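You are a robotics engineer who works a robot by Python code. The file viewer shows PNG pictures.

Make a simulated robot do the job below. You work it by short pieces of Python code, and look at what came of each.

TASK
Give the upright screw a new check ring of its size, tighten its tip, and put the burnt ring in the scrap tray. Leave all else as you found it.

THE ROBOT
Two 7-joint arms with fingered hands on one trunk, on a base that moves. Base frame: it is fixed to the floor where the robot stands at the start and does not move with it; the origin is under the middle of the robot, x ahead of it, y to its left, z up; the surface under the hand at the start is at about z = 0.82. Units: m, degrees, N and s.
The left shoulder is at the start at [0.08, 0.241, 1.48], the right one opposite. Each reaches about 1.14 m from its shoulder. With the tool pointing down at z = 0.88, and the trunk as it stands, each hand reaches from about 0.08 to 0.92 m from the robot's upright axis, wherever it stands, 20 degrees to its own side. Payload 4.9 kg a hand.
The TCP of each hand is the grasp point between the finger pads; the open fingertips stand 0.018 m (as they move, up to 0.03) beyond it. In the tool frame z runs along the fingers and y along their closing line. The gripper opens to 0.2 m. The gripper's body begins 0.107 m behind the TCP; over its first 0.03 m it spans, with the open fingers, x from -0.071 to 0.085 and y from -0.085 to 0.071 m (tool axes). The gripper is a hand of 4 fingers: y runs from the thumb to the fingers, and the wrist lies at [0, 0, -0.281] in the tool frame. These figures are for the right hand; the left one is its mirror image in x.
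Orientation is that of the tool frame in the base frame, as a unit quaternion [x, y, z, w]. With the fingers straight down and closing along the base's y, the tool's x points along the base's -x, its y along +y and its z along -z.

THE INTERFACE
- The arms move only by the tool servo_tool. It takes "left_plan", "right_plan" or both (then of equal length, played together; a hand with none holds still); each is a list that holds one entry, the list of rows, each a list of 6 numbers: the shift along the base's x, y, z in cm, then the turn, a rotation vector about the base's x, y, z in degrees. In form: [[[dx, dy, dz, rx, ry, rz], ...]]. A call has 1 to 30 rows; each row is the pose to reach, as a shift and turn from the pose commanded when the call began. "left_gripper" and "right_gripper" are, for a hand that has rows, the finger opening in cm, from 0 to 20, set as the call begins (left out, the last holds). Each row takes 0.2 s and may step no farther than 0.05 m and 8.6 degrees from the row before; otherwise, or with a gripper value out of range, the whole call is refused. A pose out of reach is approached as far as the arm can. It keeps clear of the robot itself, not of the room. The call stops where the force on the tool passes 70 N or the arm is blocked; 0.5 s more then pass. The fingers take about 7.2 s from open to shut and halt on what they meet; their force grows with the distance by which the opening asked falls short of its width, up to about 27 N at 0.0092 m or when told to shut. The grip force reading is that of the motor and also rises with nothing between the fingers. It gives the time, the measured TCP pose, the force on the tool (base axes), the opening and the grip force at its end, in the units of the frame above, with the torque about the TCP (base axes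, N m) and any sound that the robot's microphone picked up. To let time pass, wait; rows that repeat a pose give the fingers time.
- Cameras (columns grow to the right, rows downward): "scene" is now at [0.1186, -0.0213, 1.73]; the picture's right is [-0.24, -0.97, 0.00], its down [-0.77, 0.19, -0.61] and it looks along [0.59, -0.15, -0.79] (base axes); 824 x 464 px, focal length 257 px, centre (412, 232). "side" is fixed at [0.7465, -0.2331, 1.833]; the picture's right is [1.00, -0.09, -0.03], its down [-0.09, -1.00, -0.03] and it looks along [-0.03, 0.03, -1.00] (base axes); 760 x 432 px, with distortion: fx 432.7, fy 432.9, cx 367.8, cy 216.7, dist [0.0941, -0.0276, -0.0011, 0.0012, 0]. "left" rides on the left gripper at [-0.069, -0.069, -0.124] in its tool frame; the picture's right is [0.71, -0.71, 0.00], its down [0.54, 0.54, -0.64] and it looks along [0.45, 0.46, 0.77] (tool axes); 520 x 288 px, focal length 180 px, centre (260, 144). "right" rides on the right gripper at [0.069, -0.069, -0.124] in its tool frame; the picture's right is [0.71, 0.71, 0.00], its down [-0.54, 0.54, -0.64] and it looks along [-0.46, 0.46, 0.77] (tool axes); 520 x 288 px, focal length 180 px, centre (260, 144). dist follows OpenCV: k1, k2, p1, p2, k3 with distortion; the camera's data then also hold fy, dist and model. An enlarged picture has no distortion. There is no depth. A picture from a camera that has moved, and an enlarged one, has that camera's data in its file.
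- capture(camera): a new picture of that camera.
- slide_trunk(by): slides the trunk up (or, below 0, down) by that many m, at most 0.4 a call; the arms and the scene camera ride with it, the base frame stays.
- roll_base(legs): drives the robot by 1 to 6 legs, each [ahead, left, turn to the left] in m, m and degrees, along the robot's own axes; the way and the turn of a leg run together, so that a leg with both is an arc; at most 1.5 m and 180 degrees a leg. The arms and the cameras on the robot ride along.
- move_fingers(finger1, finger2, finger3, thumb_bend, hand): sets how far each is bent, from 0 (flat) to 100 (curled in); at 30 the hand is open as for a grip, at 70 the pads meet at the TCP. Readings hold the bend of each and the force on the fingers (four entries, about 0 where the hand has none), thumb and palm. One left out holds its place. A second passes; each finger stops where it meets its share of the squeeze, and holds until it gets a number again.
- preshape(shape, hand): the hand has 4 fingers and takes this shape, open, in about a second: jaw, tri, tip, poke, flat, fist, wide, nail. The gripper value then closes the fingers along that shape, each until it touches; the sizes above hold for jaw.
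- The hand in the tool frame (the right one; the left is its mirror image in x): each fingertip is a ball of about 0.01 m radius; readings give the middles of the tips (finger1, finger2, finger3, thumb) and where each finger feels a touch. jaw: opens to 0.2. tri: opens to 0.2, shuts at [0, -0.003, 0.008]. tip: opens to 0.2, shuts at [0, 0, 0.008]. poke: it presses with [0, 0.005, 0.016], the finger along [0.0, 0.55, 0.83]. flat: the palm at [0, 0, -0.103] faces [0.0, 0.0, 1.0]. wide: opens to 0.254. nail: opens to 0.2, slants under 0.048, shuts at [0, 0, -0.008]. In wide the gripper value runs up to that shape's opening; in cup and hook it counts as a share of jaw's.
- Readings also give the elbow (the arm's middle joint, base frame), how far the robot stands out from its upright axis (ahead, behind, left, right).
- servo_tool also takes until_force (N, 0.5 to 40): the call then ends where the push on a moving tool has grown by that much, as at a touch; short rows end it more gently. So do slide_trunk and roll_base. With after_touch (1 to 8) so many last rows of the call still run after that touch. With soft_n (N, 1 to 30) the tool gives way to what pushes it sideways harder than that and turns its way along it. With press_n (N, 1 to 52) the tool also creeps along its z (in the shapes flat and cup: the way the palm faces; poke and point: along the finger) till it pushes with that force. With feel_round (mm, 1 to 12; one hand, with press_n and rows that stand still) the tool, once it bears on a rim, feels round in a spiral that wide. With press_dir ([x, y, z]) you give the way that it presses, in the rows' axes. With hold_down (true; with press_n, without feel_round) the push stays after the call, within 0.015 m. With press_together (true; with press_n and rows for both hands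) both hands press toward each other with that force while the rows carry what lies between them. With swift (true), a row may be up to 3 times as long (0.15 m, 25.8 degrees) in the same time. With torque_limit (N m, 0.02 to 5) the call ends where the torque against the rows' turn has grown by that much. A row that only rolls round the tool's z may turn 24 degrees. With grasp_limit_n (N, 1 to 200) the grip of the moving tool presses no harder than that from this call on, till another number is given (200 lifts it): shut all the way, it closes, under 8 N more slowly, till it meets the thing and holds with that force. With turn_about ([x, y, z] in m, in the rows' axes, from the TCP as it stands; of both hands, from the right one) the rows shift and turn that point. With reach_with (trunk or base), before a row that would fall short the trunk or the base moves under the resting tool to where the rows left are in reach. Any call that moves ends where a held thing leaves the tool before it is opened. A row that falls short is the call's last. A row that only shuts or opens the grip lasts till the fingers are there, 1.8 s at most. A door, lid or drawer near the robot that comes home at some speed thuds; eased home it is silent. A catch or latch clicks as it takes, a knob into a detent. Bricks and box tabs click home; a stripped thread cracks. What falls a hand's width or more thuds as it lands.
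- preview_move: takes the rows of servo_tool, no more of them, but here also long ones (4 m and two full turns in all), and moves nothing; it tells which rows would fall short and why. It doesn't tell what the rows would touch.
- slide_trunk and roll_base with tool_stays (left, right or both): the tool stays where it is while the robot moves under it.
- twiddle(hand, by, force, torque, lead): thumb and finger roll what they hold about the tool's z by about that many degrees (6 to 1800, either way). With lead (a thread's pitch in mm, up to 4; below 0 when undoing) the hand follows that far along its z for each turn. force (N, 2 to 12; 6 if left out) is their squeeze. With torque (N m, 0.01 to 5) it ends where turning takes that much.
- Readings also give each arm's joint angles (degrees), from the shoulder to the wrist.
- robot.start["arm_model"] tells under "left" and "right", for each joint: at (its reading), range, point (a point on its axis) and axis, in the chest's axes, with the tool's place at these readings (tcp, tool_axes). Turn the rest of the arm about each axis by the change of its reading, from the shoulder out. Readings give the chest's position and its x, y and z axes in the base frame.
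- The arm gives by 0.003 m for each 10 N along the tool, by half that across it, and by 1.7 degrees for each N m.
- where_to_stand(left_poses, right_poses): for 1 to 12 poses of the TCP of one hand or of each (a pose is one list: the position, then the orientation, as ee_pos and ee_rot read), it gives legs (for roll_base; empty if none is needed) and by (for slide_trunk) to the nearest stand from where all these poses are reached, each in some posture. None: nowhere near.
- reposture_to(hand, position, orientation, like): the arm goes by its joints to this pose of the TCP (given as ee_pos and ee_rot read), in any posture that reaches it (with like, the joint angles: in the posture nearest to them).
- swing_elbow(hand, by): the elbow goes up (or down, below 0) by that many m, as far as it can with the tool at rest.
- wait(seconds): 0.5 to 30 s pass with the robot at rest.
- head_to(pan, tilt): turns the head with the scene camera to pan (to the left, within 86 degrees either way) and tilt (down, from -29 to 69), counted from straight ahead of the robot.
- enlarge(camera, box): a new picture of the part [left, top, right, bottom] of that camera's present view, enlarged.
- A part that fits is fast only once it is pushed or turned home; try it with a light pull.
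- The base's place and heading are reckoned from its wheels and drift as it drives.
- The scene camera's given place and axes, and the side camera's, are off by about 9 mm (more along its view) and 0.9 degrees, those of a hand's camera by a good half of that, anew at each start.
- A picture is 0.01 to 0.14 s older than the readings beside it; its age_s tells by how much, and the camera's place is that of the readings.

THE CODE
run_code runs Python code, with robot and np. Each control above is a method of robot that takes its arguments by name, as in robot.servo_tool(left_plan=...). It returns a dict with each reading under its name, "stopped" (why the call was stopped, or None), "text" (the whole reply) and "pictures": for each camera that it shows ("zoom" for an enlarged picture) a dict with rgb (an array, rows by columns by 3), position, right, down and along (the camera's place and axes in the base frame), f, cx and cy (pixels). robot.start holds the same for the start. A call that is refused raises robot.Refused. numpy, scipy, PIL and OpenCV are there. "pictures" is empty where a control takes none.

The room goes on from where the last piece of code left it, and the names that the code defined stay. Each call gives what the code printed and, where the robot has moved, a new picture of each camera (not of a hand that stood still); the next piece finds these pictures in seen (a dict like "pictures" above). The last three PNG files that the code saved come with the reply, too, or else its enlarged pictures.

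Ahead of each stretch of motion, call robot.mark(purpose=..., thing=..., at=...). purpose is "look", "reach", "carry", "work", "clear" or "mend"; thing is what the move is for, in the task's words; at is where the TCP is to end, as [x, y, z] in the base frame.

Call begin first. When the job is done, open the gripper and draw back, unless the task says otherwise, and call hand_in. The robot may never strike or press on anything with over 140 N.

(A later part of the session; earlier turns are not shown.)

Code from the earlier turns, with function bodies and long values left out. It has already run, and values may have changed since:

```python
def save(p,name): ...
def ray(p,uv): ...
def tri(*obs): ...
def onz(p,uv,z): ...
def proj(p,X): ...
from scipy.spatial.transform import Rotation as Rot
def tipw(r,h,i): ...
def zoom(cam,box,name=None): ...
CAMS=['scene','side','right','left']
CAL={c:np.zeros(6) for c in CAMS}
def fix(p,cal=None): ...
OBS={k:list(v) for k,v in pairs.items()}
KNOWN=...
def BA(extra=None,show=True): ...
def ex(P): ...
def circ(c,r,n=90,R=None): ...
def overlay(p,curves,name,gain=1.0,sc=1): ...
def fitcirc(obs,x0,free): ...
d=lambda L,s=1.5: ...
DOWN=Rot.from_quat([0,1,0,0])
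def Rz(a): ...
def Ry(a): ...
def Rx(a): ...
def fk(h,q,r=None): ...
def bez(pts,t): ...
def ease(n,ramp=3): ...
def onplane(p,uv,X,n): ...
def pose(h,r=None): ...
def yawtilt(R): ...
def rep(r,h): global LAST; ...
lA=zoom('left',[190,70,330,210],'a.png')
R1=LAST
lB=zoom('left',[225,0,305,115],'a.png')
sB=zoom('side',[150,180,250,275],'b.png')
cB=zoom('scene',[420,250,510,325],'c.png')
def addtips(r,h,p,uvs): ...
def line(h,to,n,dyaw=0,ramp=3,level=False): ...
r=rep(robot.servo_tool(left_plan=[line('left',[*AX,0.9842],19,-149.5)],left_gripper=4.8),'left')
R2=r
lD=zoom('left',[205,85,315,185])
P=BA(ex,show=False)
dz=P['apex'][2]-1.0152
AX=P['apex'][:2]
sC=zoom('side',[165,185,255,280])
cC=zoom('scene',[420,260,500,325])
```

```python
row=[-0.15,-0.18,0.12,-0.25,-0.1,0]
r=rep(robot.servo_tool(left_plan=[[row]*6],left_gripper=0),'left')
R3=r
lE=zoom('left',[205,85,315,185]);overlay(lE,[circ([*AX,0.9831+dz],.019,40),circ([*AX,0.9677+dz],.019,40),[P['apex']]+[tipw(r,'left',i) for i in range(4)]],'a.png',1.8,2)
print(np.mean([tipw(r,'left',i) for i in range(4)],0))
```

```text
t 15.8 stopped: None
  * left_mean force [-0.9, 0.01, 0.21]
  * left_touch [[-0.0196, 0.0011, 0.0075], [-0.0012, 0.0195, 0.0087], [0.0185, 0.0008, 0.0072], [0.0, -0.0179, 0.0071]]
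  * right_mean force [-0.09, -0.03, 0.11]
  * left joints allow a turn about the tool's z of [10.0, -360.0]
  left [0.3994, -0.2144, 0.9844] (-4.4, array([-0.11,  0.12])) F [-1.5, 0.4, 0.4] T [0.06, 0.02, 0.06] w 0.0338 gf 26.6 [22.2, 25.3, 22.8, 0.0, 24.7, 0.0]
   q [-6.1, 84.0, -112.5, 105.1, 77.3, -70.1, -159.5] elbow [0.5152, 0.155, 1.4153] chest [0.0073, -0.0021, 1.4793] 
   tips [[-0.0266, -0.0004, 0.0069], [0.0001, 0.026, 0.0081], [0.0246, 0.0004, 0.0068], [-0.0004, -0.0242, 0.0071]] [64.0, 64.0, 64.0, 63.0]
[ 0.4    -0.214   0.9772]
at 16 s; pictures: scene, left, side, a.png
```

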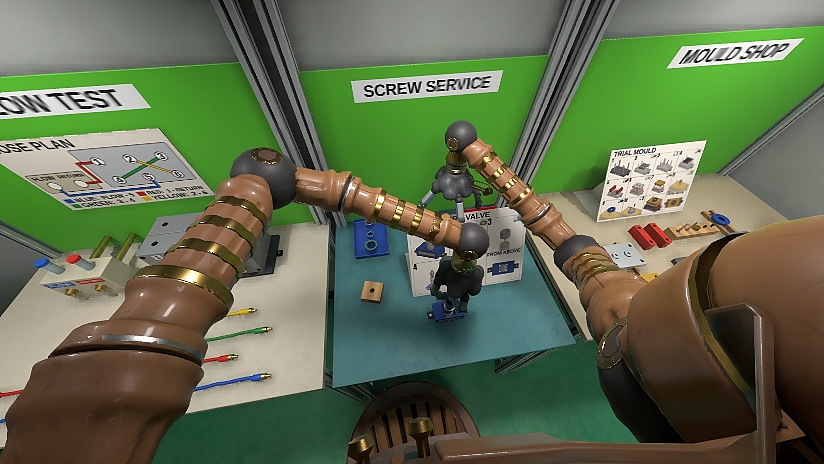

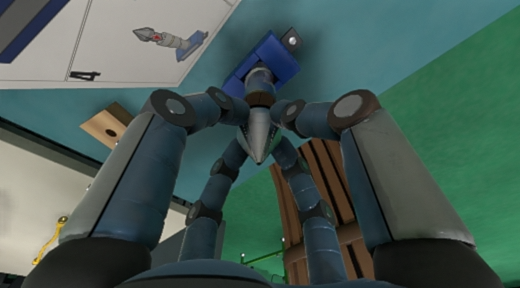

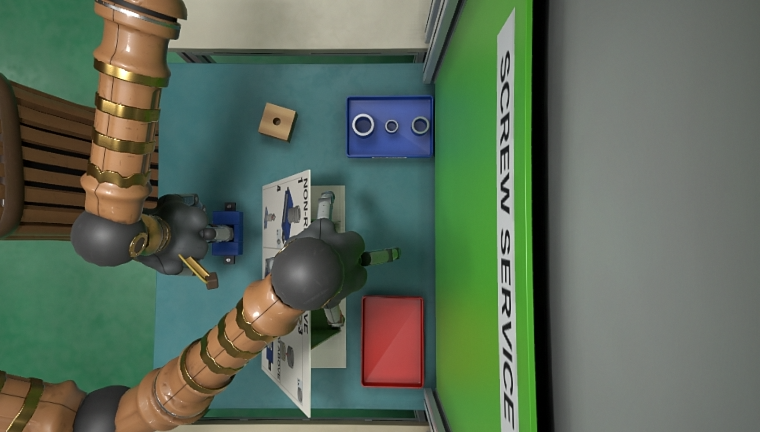

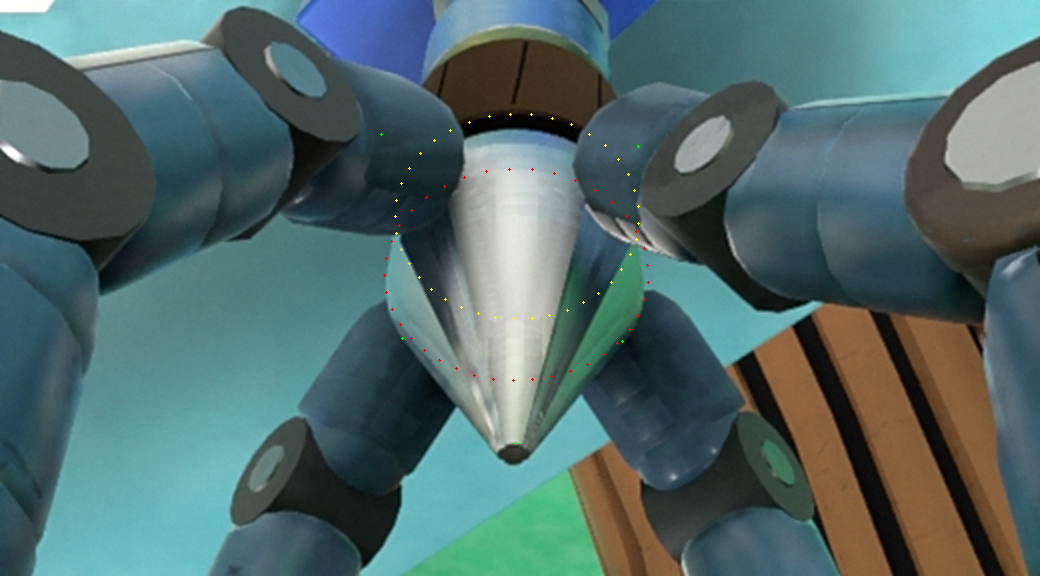

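```python
robot.mark(purpose='work',thing='tip of the screw',at=[0.3994,-0.2144,0.987])
rows=[[0,0,a/360*0.25,0,0,a] for a in (3,6,9,12,16,20,25,30,37,45)]
r=rep(robot.servo_tool(left_plan=[rows],torque_limit=0.8),'left')
lF=zoom('left',[205,65,315,185]);overlay(lF,[],'a.png',1.8,2)
```

```text
t 18.2 stopped: None
  * left_touch [[-0.0181, -0.0004, 0.0067], [0.0012, 0.0196, 0.0078], [0.0199, 0.0012, 0.0085], [0.0003, -0.0179, 0.0068]]
  * left joints allow a turn about the tool's z of [50.0, -310.0]
  left [0.4008, -0.213, 0.9839] (40.9, array([0.03, 0.25])) F [3.2, 2.5, 1.7] T [-0.04, 0.15, -0.05] w 0.0335 gf 27.1 [20.9, 26.4, 28.7, 0.1, 27.0, 0.0]
   q [-4.6, 80.5, -109.6, 105.0, 74.8, -73.8, -115.8] elbow [0.5141, 0.1668, 1.3917] chest [0.0075, -0.0026, 1.4799] 
   tips [[-0.0233, 0.0003, 0.0074], [0.0018, 0.0253, 0.0074], [0.0263, 0.0007, 0.0084], [-0.0004, -0.0242, 0.0071]] [65.0, 64.0, 64.0, 63.0]
at 18 s; pictures: scene, left, side, a.png
```

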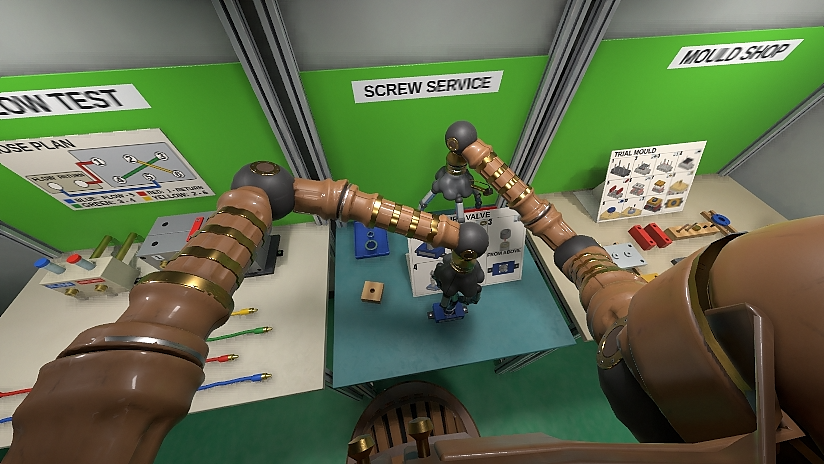

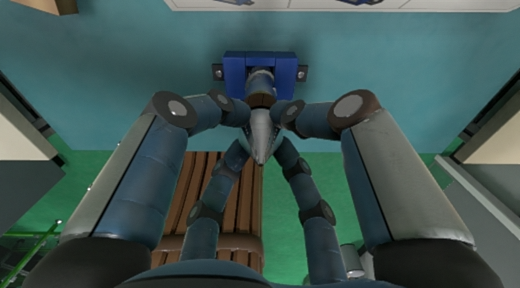

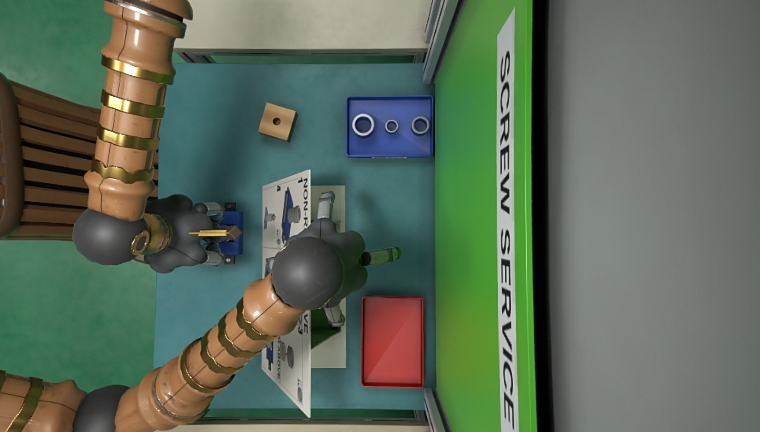

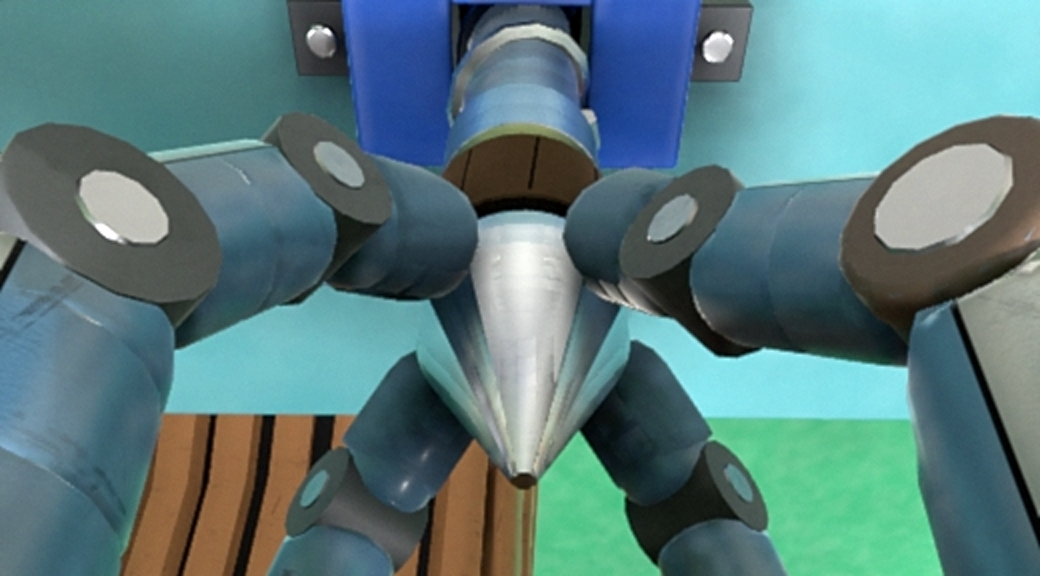

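```python
rows=[[0,0,0,0,0,float(270*s)] for s in ease(16,1)]
r=rep(robot.servo_tool(left_plan=[rows],torque_limit=0.8,press_n=2.5,press_dir=[0,0,1]),'left')
lG=zoom('left',[205,65,315,185]);overlay(lG,[],'a.png',1.8,2)
print(np.mean([tipw(r,'left',i) for i in range(4)],0))
cD=zoom('scene',[420,260,500,325]);overlay(cD,[],'b.png',1.8,1)
```

```text
t 22.6 stopped: None
  * left_touch [[-0.0184, -0.0001, 0.007], [0.0004, 0.0204, 0.0085], [0.0188, 0.0012, 0.0084], [0.0015, -0.018, 0.0071]]
  * left joints allow a turn about the tool's z of [320.0, -40.0]
  left [0.3993, -0.2147, 0.9872] (-49.2, array([0.26, 0.01])) F [2.3, 1.7, -1.9] T [0.0, -0.02, -0.02] w 0.0329 gf 27.3 [21.1, 24.7, 26.7, 0.0, 23.3, 0.0]
   q [-5.5, 36.4, -68.9, 104.9, 37.4, -114.3, 128.2] elbow [0.3538, 0.1761, 1.129] chest [0.0066, -0.0027, 1.4791] 
   tips [[-0.0242, 0.0027, 0.0069], [0.0007, 0.0258, 0.008], [0.0263, 0.0007, 0.0084], [-0.0004, -0.0242, 0.0071]] [65.0, 64.0, 64.0, 63.0]
[ 0.3998 -0.2134  0.9796]
at 23 s; pictures: scene, left, side, a.png, b.png
```

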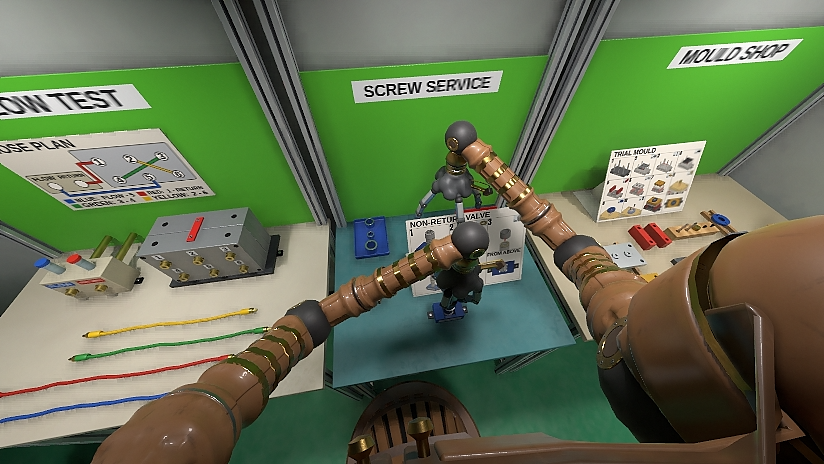

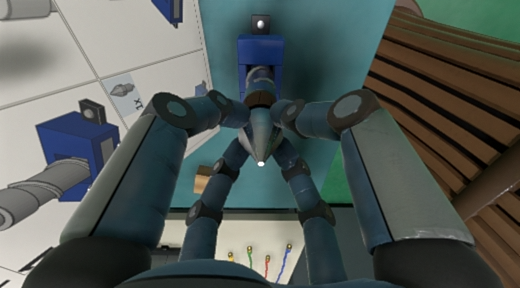

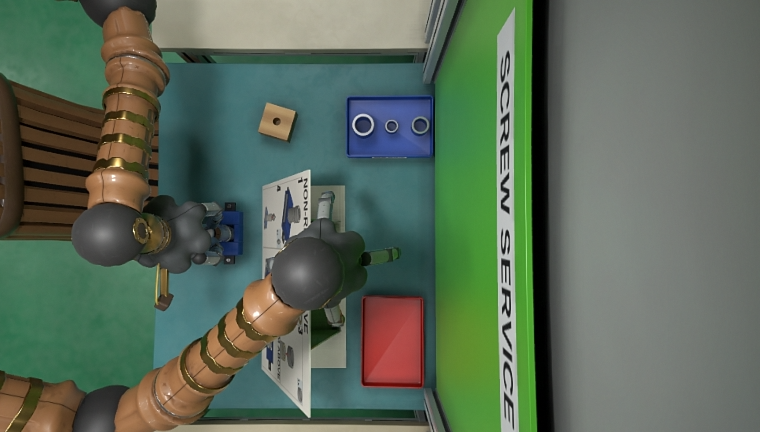

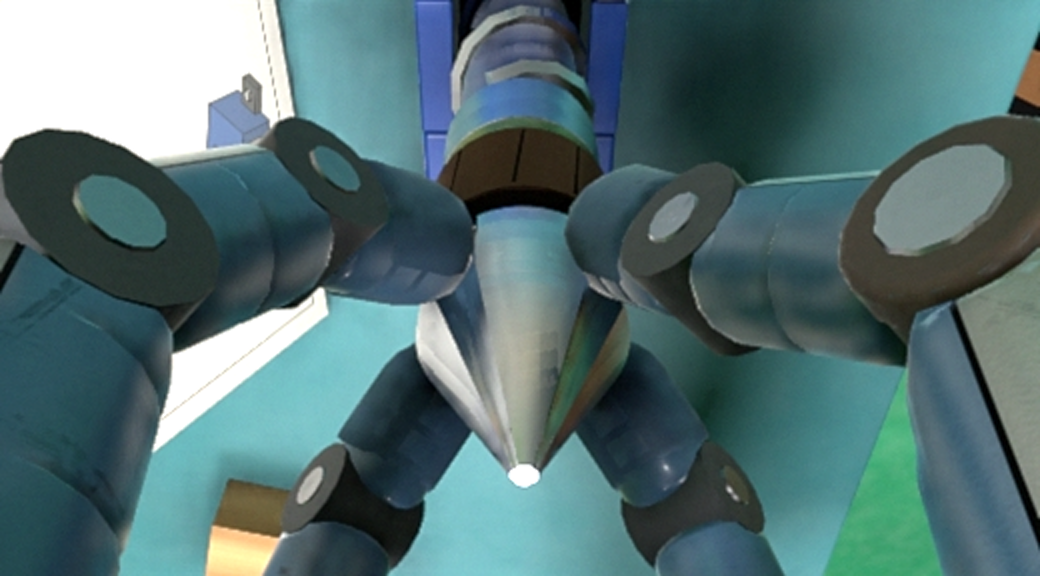

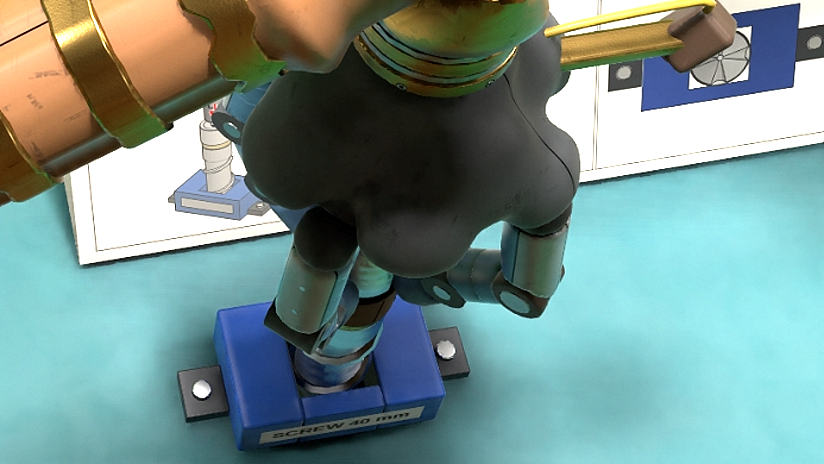

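```python
TURN=315
rows=[[0,0,0,0,0,0]]+[[0,0,0,0,0,float(-270*s)] for s in ease(13,1)]
r=rep(robot.servo_tool(left_plan=[rows],left_gripper=5.0),'left')
```

```text
t 26.7 stopped: None
  * left joints allow a turn about the tool's z of [50.0, -310.0]
  left [0.398, -0.2143, 0.9896] (40.5, array([-0.19,  0.18])) F [-0.3, -0.6, 0.1] T [-0.04, 0.01, 0.01] w 0.0504 gf 0.1 [0.0, 0.0, 0.0, 0.0, 0.0, 0.1]
   q [-3.8, 78.1, -107.1, 105.6, 72.9, -77.1, -116.4] elbow [0.5102, 0.172, 1.3746] chest [0.0068, -0.0027, 1.4786] 
   tips [[-0.0336, 0.0001, 0.0076], [0.0, 0.0343, 0.0079], [0.0354, 0.001, 0.0081], [0.0003, -0.0348, 0.0079]] [60.0, 60.0, 60.0, 60.0]
at 27 s; pictures: scene, left, side
```

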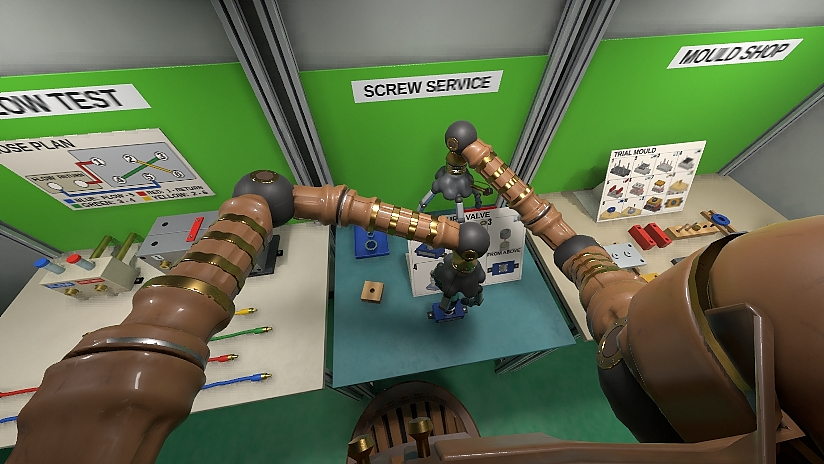

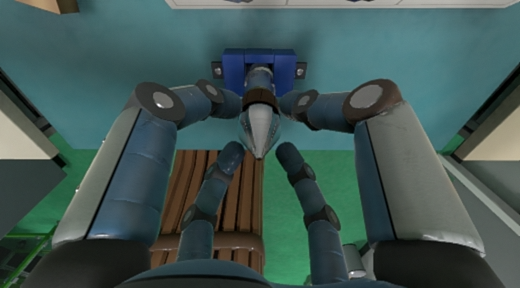

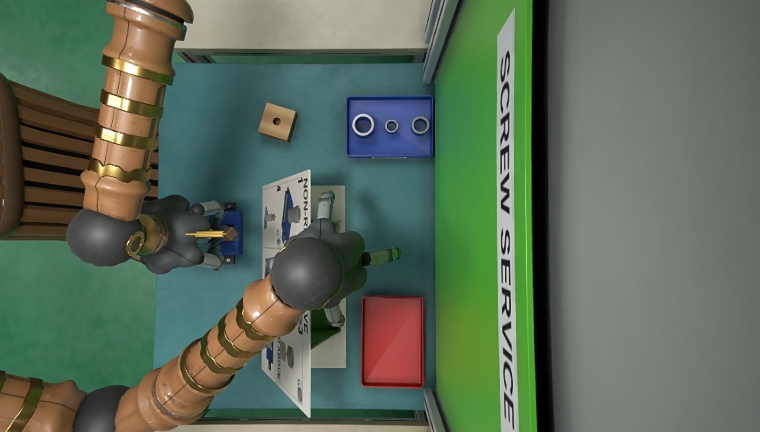

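```python
def apex_from(p,uv):
    o,dd=ray(fix(p),uv);t=((AX-o[:2])@dd[:2])/(dd[:2]@dd[:2]);return o+dd*t
lH=zoom('left',[205,85,315,185]);overlay(lH,[],'b.png',1.8,2)
r=rep(robot.servo_tool(left_plan=[[[0.14,0.05,-0.28,0,0,0]]*4],left_gripper=0),'left')
print(np.mean([tipw(r,'left',i) for i in range(4)],0))
if r['left_grip_force']>20 and r['left_grip_width']>0.03:
    rows=[[0,0,0,0,0,float(270*s)] for s in ease(16,1)]
    r=rep(robot.servo_tool(left_plan=[rows],torque_limit=0.8,press_n=2.5,press_dir=[0,0,1]),'left')
    print(np.mean([tipw(r,'left',i) for i in range(4)],0))
    lG=zoom('left',[205,65,315,185]);overlay(lG,[],'a.png',1.8,2)
```

```text
t 28.0 stopped: None
  * left_mean force [0.35, 0.72, 0.23]
  * left_touch [[-0.0199, -0.0023, 0.0077], [-0.0012, 0.0197, 0.0082], [0.0189, -0.0001, 0.0066], [0.0003, -0.0186, 0.0065]]
  * right_mean force [-0.04, -0.05, 0.02]
  * left joints allow a turn about the tool's z of [50.0, -310.0]
  left [0.4013, -0.2138, 0.9846] (40.5, array([-0.15,  0.07])) F [0.0, 0.0, 0.9] T [0.05, 0.02, 0.0] w 0.0339 gf 18.3 [15.6, 15.3, 13.6, 0.0, 14.2, 0.0]
   q [-3.8, 77.8, -107.3, 105.1, 72.9, -77.0, -116.7] elbow [0.508, 0.1735, 1.3715] chest [0.0071, -0.0028, 1.4786] 
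   tips [[-0.0251, 0.0008, 0.0078], [-0.0003, 0.0257, 0.0077], [0.0249, 0.0, 0.0066], [0.0001, -0.0252, 0.0072]] [64.0, 64.0, 64.0, 63.0]
[ 0.4012 -0.2135  0.9773]
at 28 s; pictures: scene, left, side, b.png
```

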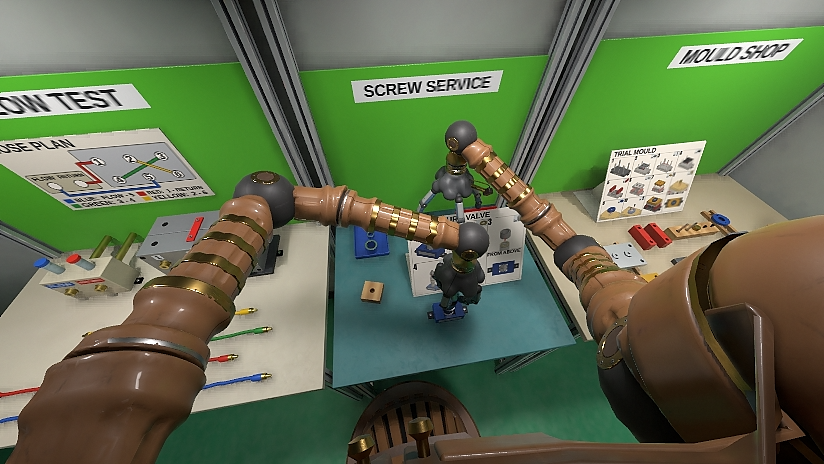

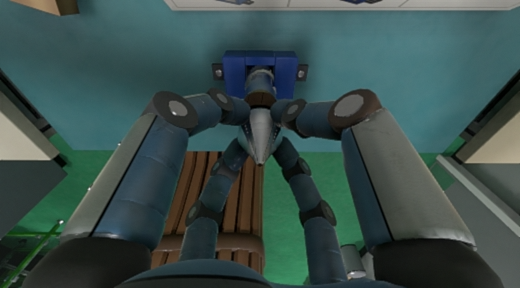

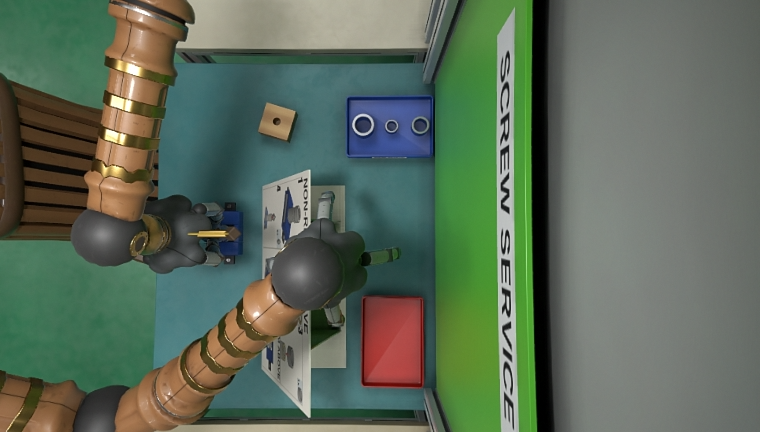

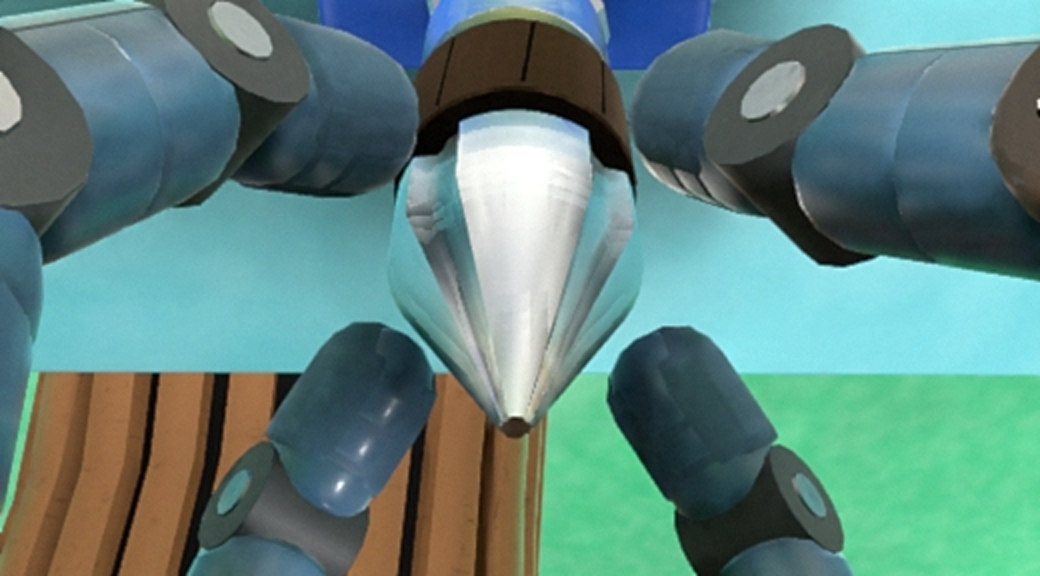

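```python
print(apex_from(lH,(516/2,426/2)))
rows=[[0,0,0,0,0,float(270*s)] for s in ease(16,1)]
r=rep(robot.servo_tool(left_plan=[rows],torque_limit=0.8,press_n=2.5,press_dir=[0,0,1]),'left')
print(np.mean([tipw(r,'left',i) for i in range(4)],0))
lG=zoom('left',[205,65,315,185]);overlay(lG,[],'a.png',1.8,2)
```

```text
[ 0.3984 -0.2156  1.0202]
t 32.3 stopped: None
  * left_touch [[-0.0187, -0.0015, 0.0081], [-0.0011, 0.0182, 0.0074], [0.0186, 0.0004, 0.0064], [0.0013, -0.0186, 0.0066]]
  * left joints allow a turn about the tool's z of [320.0, -40.0]
  left [0.3996, -0.2148, 0.9876] (-49.0, array([0.25, 0.27])) F [-1.7, 3.0, -2.7] T [0.0, -0.06, -0.02] w 0.0338 gf 27.2 [23.8, 25.2, 24.5, 0.0, 22.4, 0.0]
   q [-7.5, 33.0, -63.9, 105.3, 33.3, -116.3, 124.7] elbow [0.3326, 0.1701, 1.1147] chest [0.0064, -0.003, 1.4786] 
   tips [[-0.0251, 0.0008, 0.0078], [-0.0005, 0.0251, 0.007], [0.025, -0.0011, 0.0064], [0.0001, -0.0252, 0.0072]] [64.0, 64.0, 64.0, 63.0]
[ 0.3996 -0.215   0.9805]
at 32 s; pictures: scene, left, side, a.png
```

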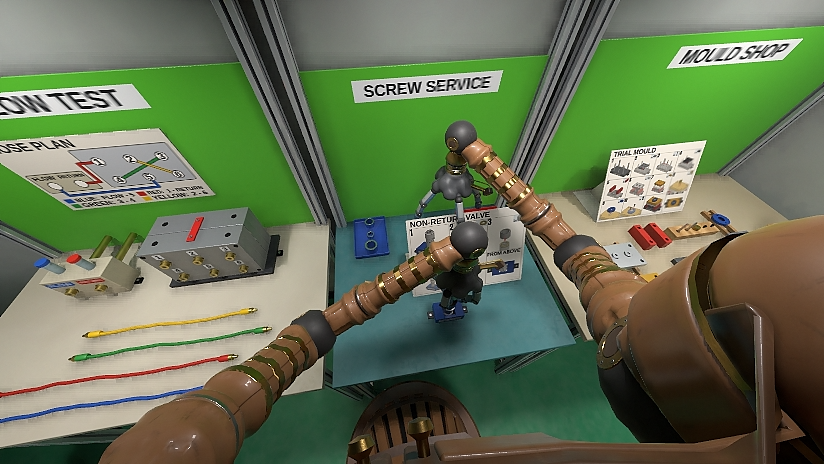

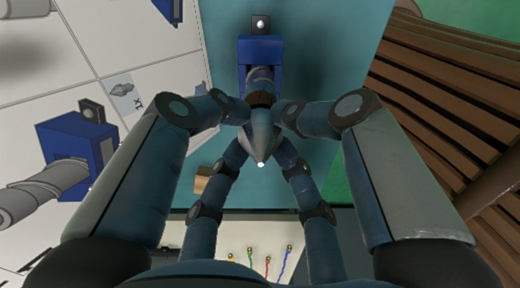

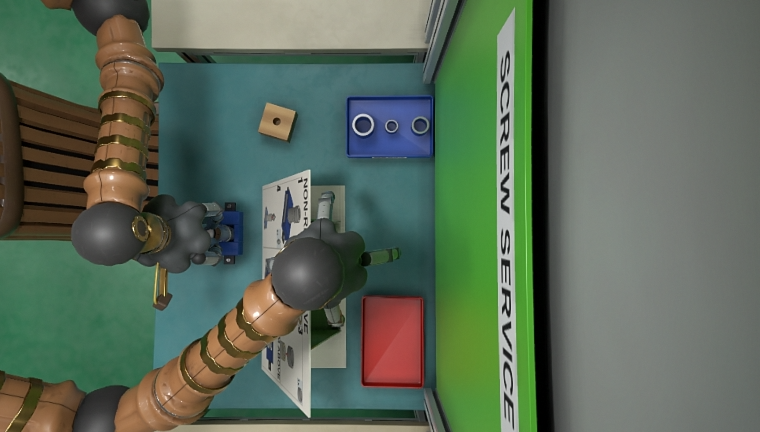

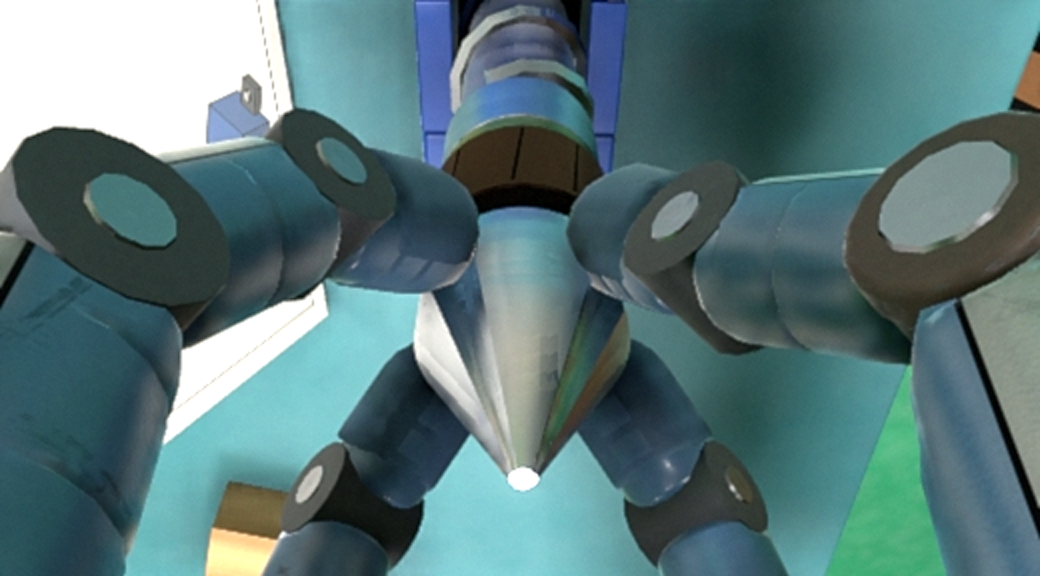

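```python
R4=r
robot.mark(purpose='carry',thing='tip of the screw',at=[0.3996,-0.2145,1.045])
rows=[[0,0.03,z,0,0,0] for z in (0.2,0.4,0.6,0.9,1.3,1.8,2.3,2.8,3.3,3.8,4.3,4.8,5.3)]
r=rep(robot.servo_tool(left_plan=[rows],until_force=5),'left')
lG=zoom('left',[205,45,315,185]);overlay(lG,[],'a.png',1.8,2)
sD=zoom('side',[165,195,255,270]);overlay(sD,[],'b.png',1.5,1)
cD=zoom('scene',[420,260,500,325]);overlay(cD,[],'c.png',1.8,1)
```

```text
t 33.3 stopped: stopped in row 3 (left hand): the force on the tool changed by as much as was asked; the commanded pose now lies on the row's line, as far along as the tool got
  * left_touch [[-0.019, -0.0005, 0.0081], [-0.0015, 0.0187, 0.0066], [0.0189, -0.0003, 0.0072], [0.0022, -0.0184, 0.0072]]
  * left joints allow a turn about the tool's z of [320.0, -40.0]
  * stopped in row 3 (left hand) the force on the tool changed by as much as was asked; the commanded pose now lies on the row's line, as far along as the tool got
  left [0.3998, -0.2148, 0.9874] (-49.3, array([0.25, 0.26])) F [-4.9, 1.6, 0.7] T [0.02, 0.0, 0.02] w 0.0339 gf 27.5 [24.1, 25.0, 24.7, 0.0, 24.5, 0.0]
   q [-5.6, 35.6, -68.0, 105.1, 36.5, -114.6, 127.3] elbow [0.3487, 0.1734, 1.1249] chest [0.0047, -0.003, 1.4804] 
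   tips [[-0.0251, 0.0008, 0.0078], [-0.0005, 0.0251, 0.007], [0.025, -0.0011, 0.0064], [0.0001, -0.0252, 0.0072]] [64.0, 64.0, 64.0, 63.0]
at 33 s; pictures: scene, side, a.png, b.png, c.png
```

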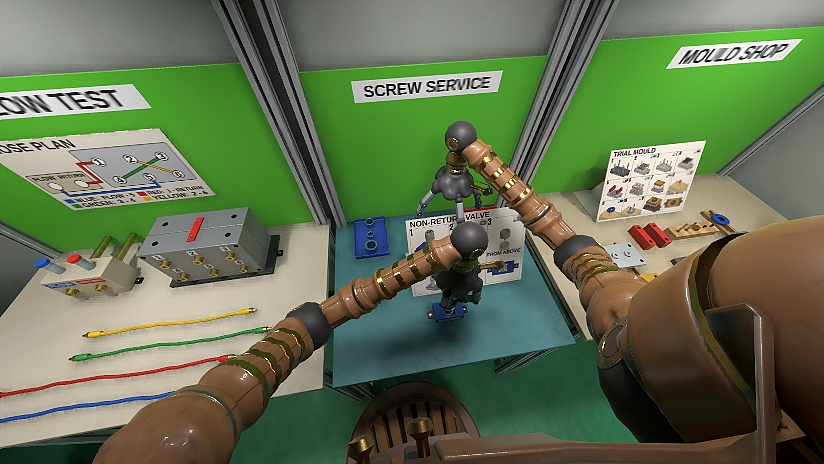

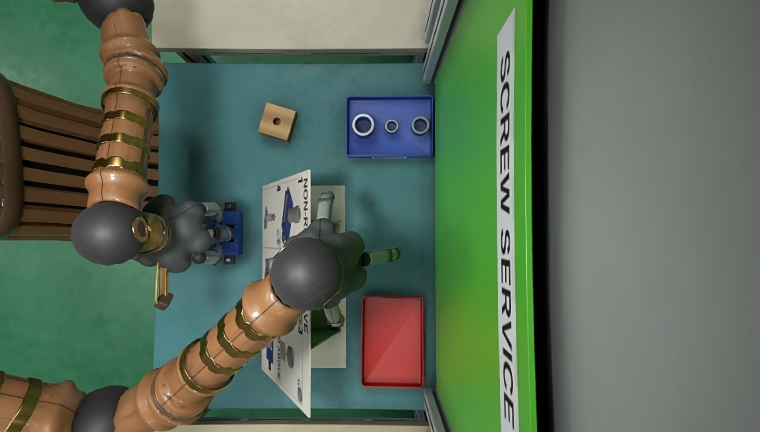

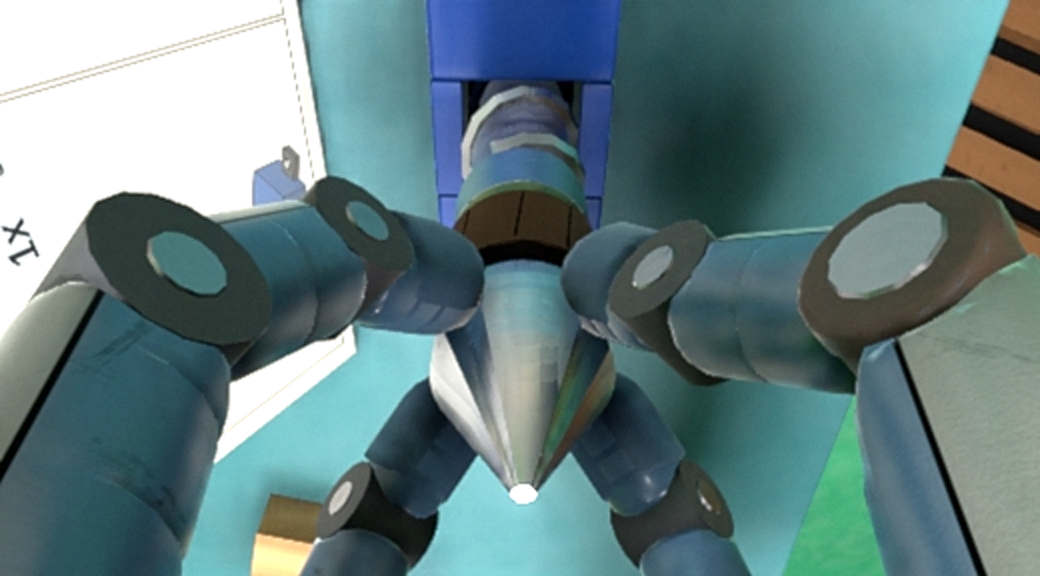

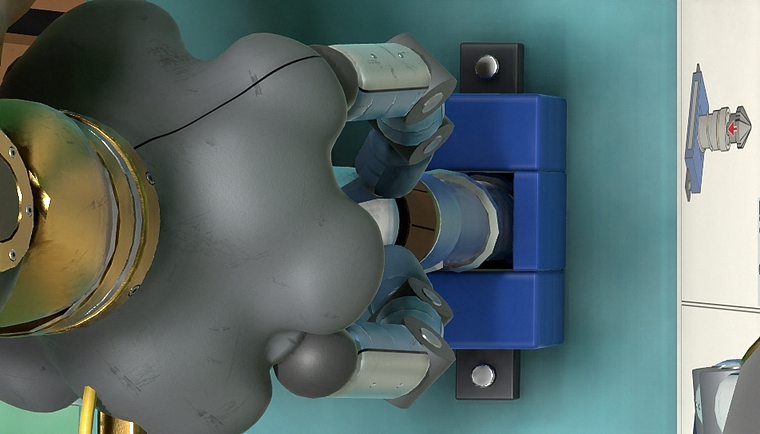

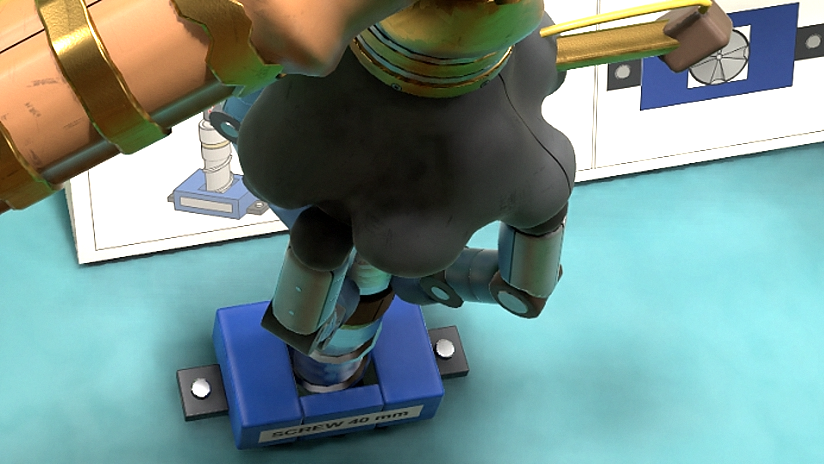

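```python
s3=zoom('side',[188,218,238,248]);overlay(s3,[],'a.png',1.7,1.5)
s4=zoom('scene',[432,286,468,316]);overlay(s4,[],'b.png',2.0,1.5)
lI=zoom('left',[235,75,290,125]);overlay(lI,[],'c.png',2.5,2)
```

```text
at 33 s; pictures: a.png, b.png, c.png
```

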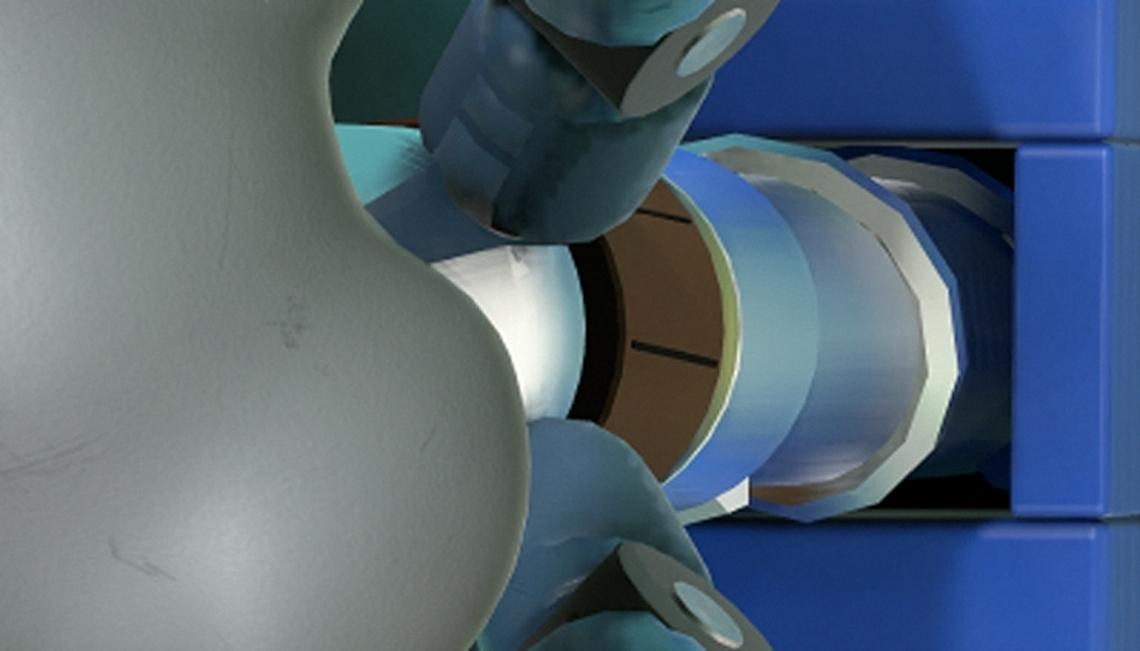

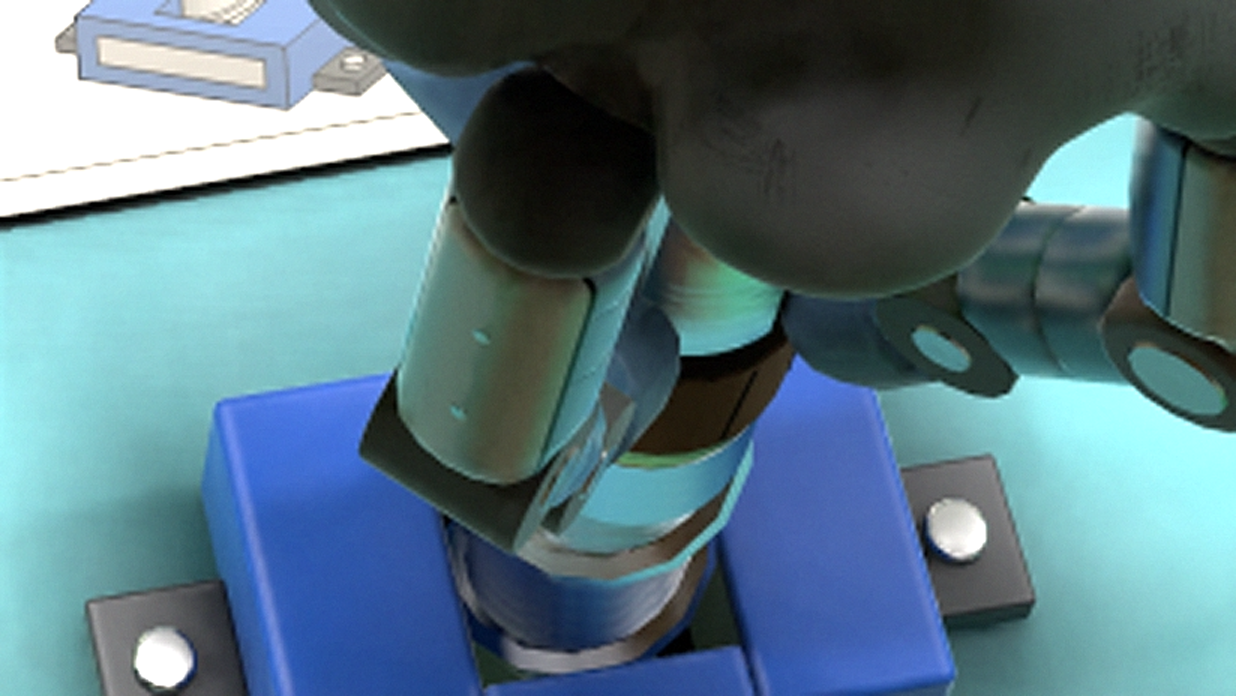

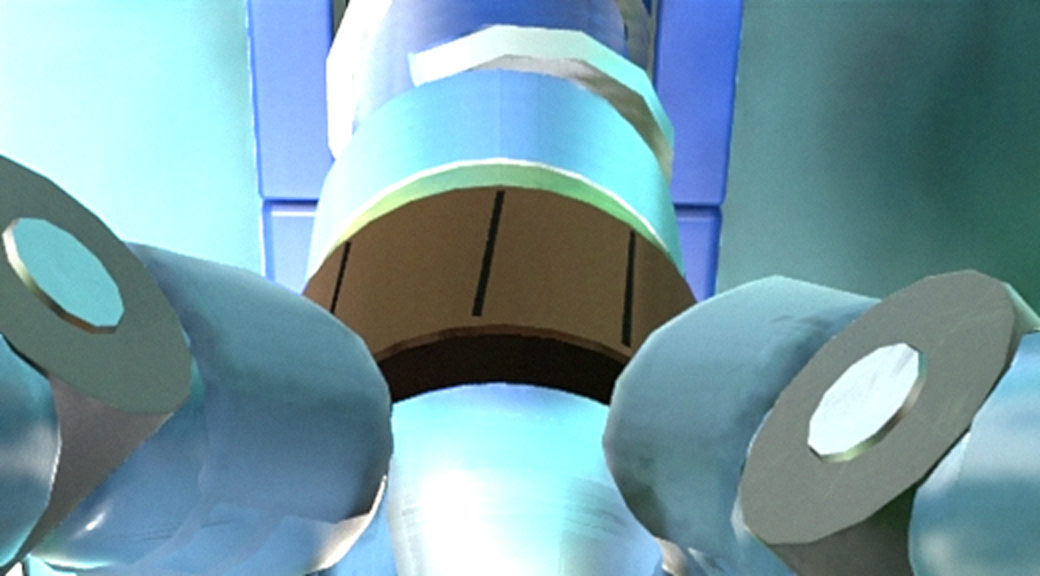

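```python
TURN=585
def tipmean(r,h='left'): return np.mean([tipw(r,h,i) for i in range(4)],0)
def regrip(back,z,pre=(0,0,0)):
    rows=[[*pre,0,0,0]]+[[*pre,0,0,float(back*s)] for s in ease(int(np.ceil(abs(back)/23))+1,1)]
    if any(pre): rows=[rows[0]]+rows
    r=rep(robot.servo_tool(left_plan=[rows],left_gripper=5.0),'left')
    e=(np.array([0.3997,-0.2142,z])-r['left_ee_pos'])*100
    e=np.where(np.abs(e)>0.08,e-0.06*np.sign(e),0)*0.8
    r=rep(robot.servo_tool(left_plan=[[[*map(float,e),0,0,0]]*4],left_gripper=0),'left')
    print(tipmean(r));return r
def undo(a=270):
    global TURN
    rows=[[0,0,0,0,0,float(a*s)] for s in ease(15,1)]
    r=rep(robot.servo_tool(left_plan=[rows],torque_limit=0.8,press_n=4.5,press_dir=[0,0,1]),'left');TURN+=a
    print(tipmean(r),TURN);return r
robot.mark(purpose='work',thing='tip of the screw',at=[0.3997,-0.2142,0.989])
r=regrip(-270,0.9868,(-0.06,0.05,0))
if r['left_grip_force']>10 and r['left_grip_width']>0.03: r=undo()
s3=zoom('side',[188,218,238,248]);overlay(s3,[],'a.png',1.7,1.5)
lG=zoom('left',[205,65,315,185]);overlay(lG,[],'b.png',1.8,2)
```

```text
t 38.6 stopped: None
  * left joints allow a turn about the tool's z of [50.0, -310.0]
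  left [0.4005, -0.2131, 0.9872] (40.4, array([-0.32, -0.12])) F [0.3, 0.8, -0.3] T [0.01, -0.03, 0.0] w 0.0501 gf 0.0 [0.0, 0.0, 0.1, 0.0, 0.0, 0.0]
   q [-4.2, 79.2, -108.3, 105.4, 73.6, -75.7, -116.0] elbow [0.5144, 0.1689, 1.3822] chest [0.0068, -0.004, 1.4807] 
   tips [[-0.0353, 0.0009, 0.0076], [0.0, 0.0343, 0.0084], [0.035, 0.0002, 0.0076], [-0.0002, -0.0348, 0.008]] [60.0, 60.0, 60.0, 60.0]
t 40.9 stopped: None
  * left_mean force [0.32, -0.57, 0.06]
  * left_touch [[-0.0202, -0.0013, 0.007], [-0.0008, 0.0178, 0.008], [0.0188, 0.0009, 0.0076], [0.0016, -0.0188, 0.0081]]
  * right_mean force [-0.06, 0.18, 0.08]
  * left joints allow a turn about the tool's z of [50.0, -310.0]
  left [0.3997, -0.2128, 0.9853] (40.5, array([-0.32, -0.12])) F [0.5, -1.0, -0.2] T [-0.03, 0.03, 0.03] w 0.0323 gf 25.3 [20.4, 22.3, 20.1, 0.1, 22.9, 0.0]
   q [-4.2, 79.1, -108.4, 105.3, 73.7, -75.7, -116.1] elbow [0.5147, 0.1706, 1.383] chest [0.007, -0.004, 1.4807] 
   tips [[-0.0249, -0.0004, 0.0066], [-0.0001, 0.0245, 0.0081], [0.025, -0.0004, 0.0092], [0.0003, -0.0252, 0.0081]] [64.0, 64.0, 64.0, 63.0]
[ 0.3999 -0.2131  0.9773]
t 45.2 stopped: None
  * left_touch [[-0.0186, -0.0008, 0.0076], [-0.0009, 0.0186, 0.0082], [0.0182, 0.0013, 0.0072], [0.0008, -0.019, 0.0081]]
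  * left joints allow a turn about the tool's z of [320.0, -40.0]
  left [0.3996, -0.2127, 0.9872] (-49.3, array([0.26, 0.01])) F [2.1, 0.8, -4.5] T [0.03, -0.05, -0.03] w 0.0324 gf 26.7 [23.4, 26.4, 23.6, 0.0, 24.5, 0.0]
   q [-6.7, 34.4, -66.0, 105.1, 35.0, -115.8, 126.0] elbow [0.3416, 0.1728, 1.1216] chest [0.0066, -0.0039, 1.4807] 
   tips [[-0.0249, -0.0004, 0.0066], [-0.0001, 0.0245, 0.0081], [0.025, -0.0004, 0.0092], [0.0003, -0.0252, 0.0081]] [64.0, 64.0, 64.0, 63.0]
[ 0.3992 -0.2129  0.9792] 855
at 45 s; pictures: scene, side, a.png, b.png
```

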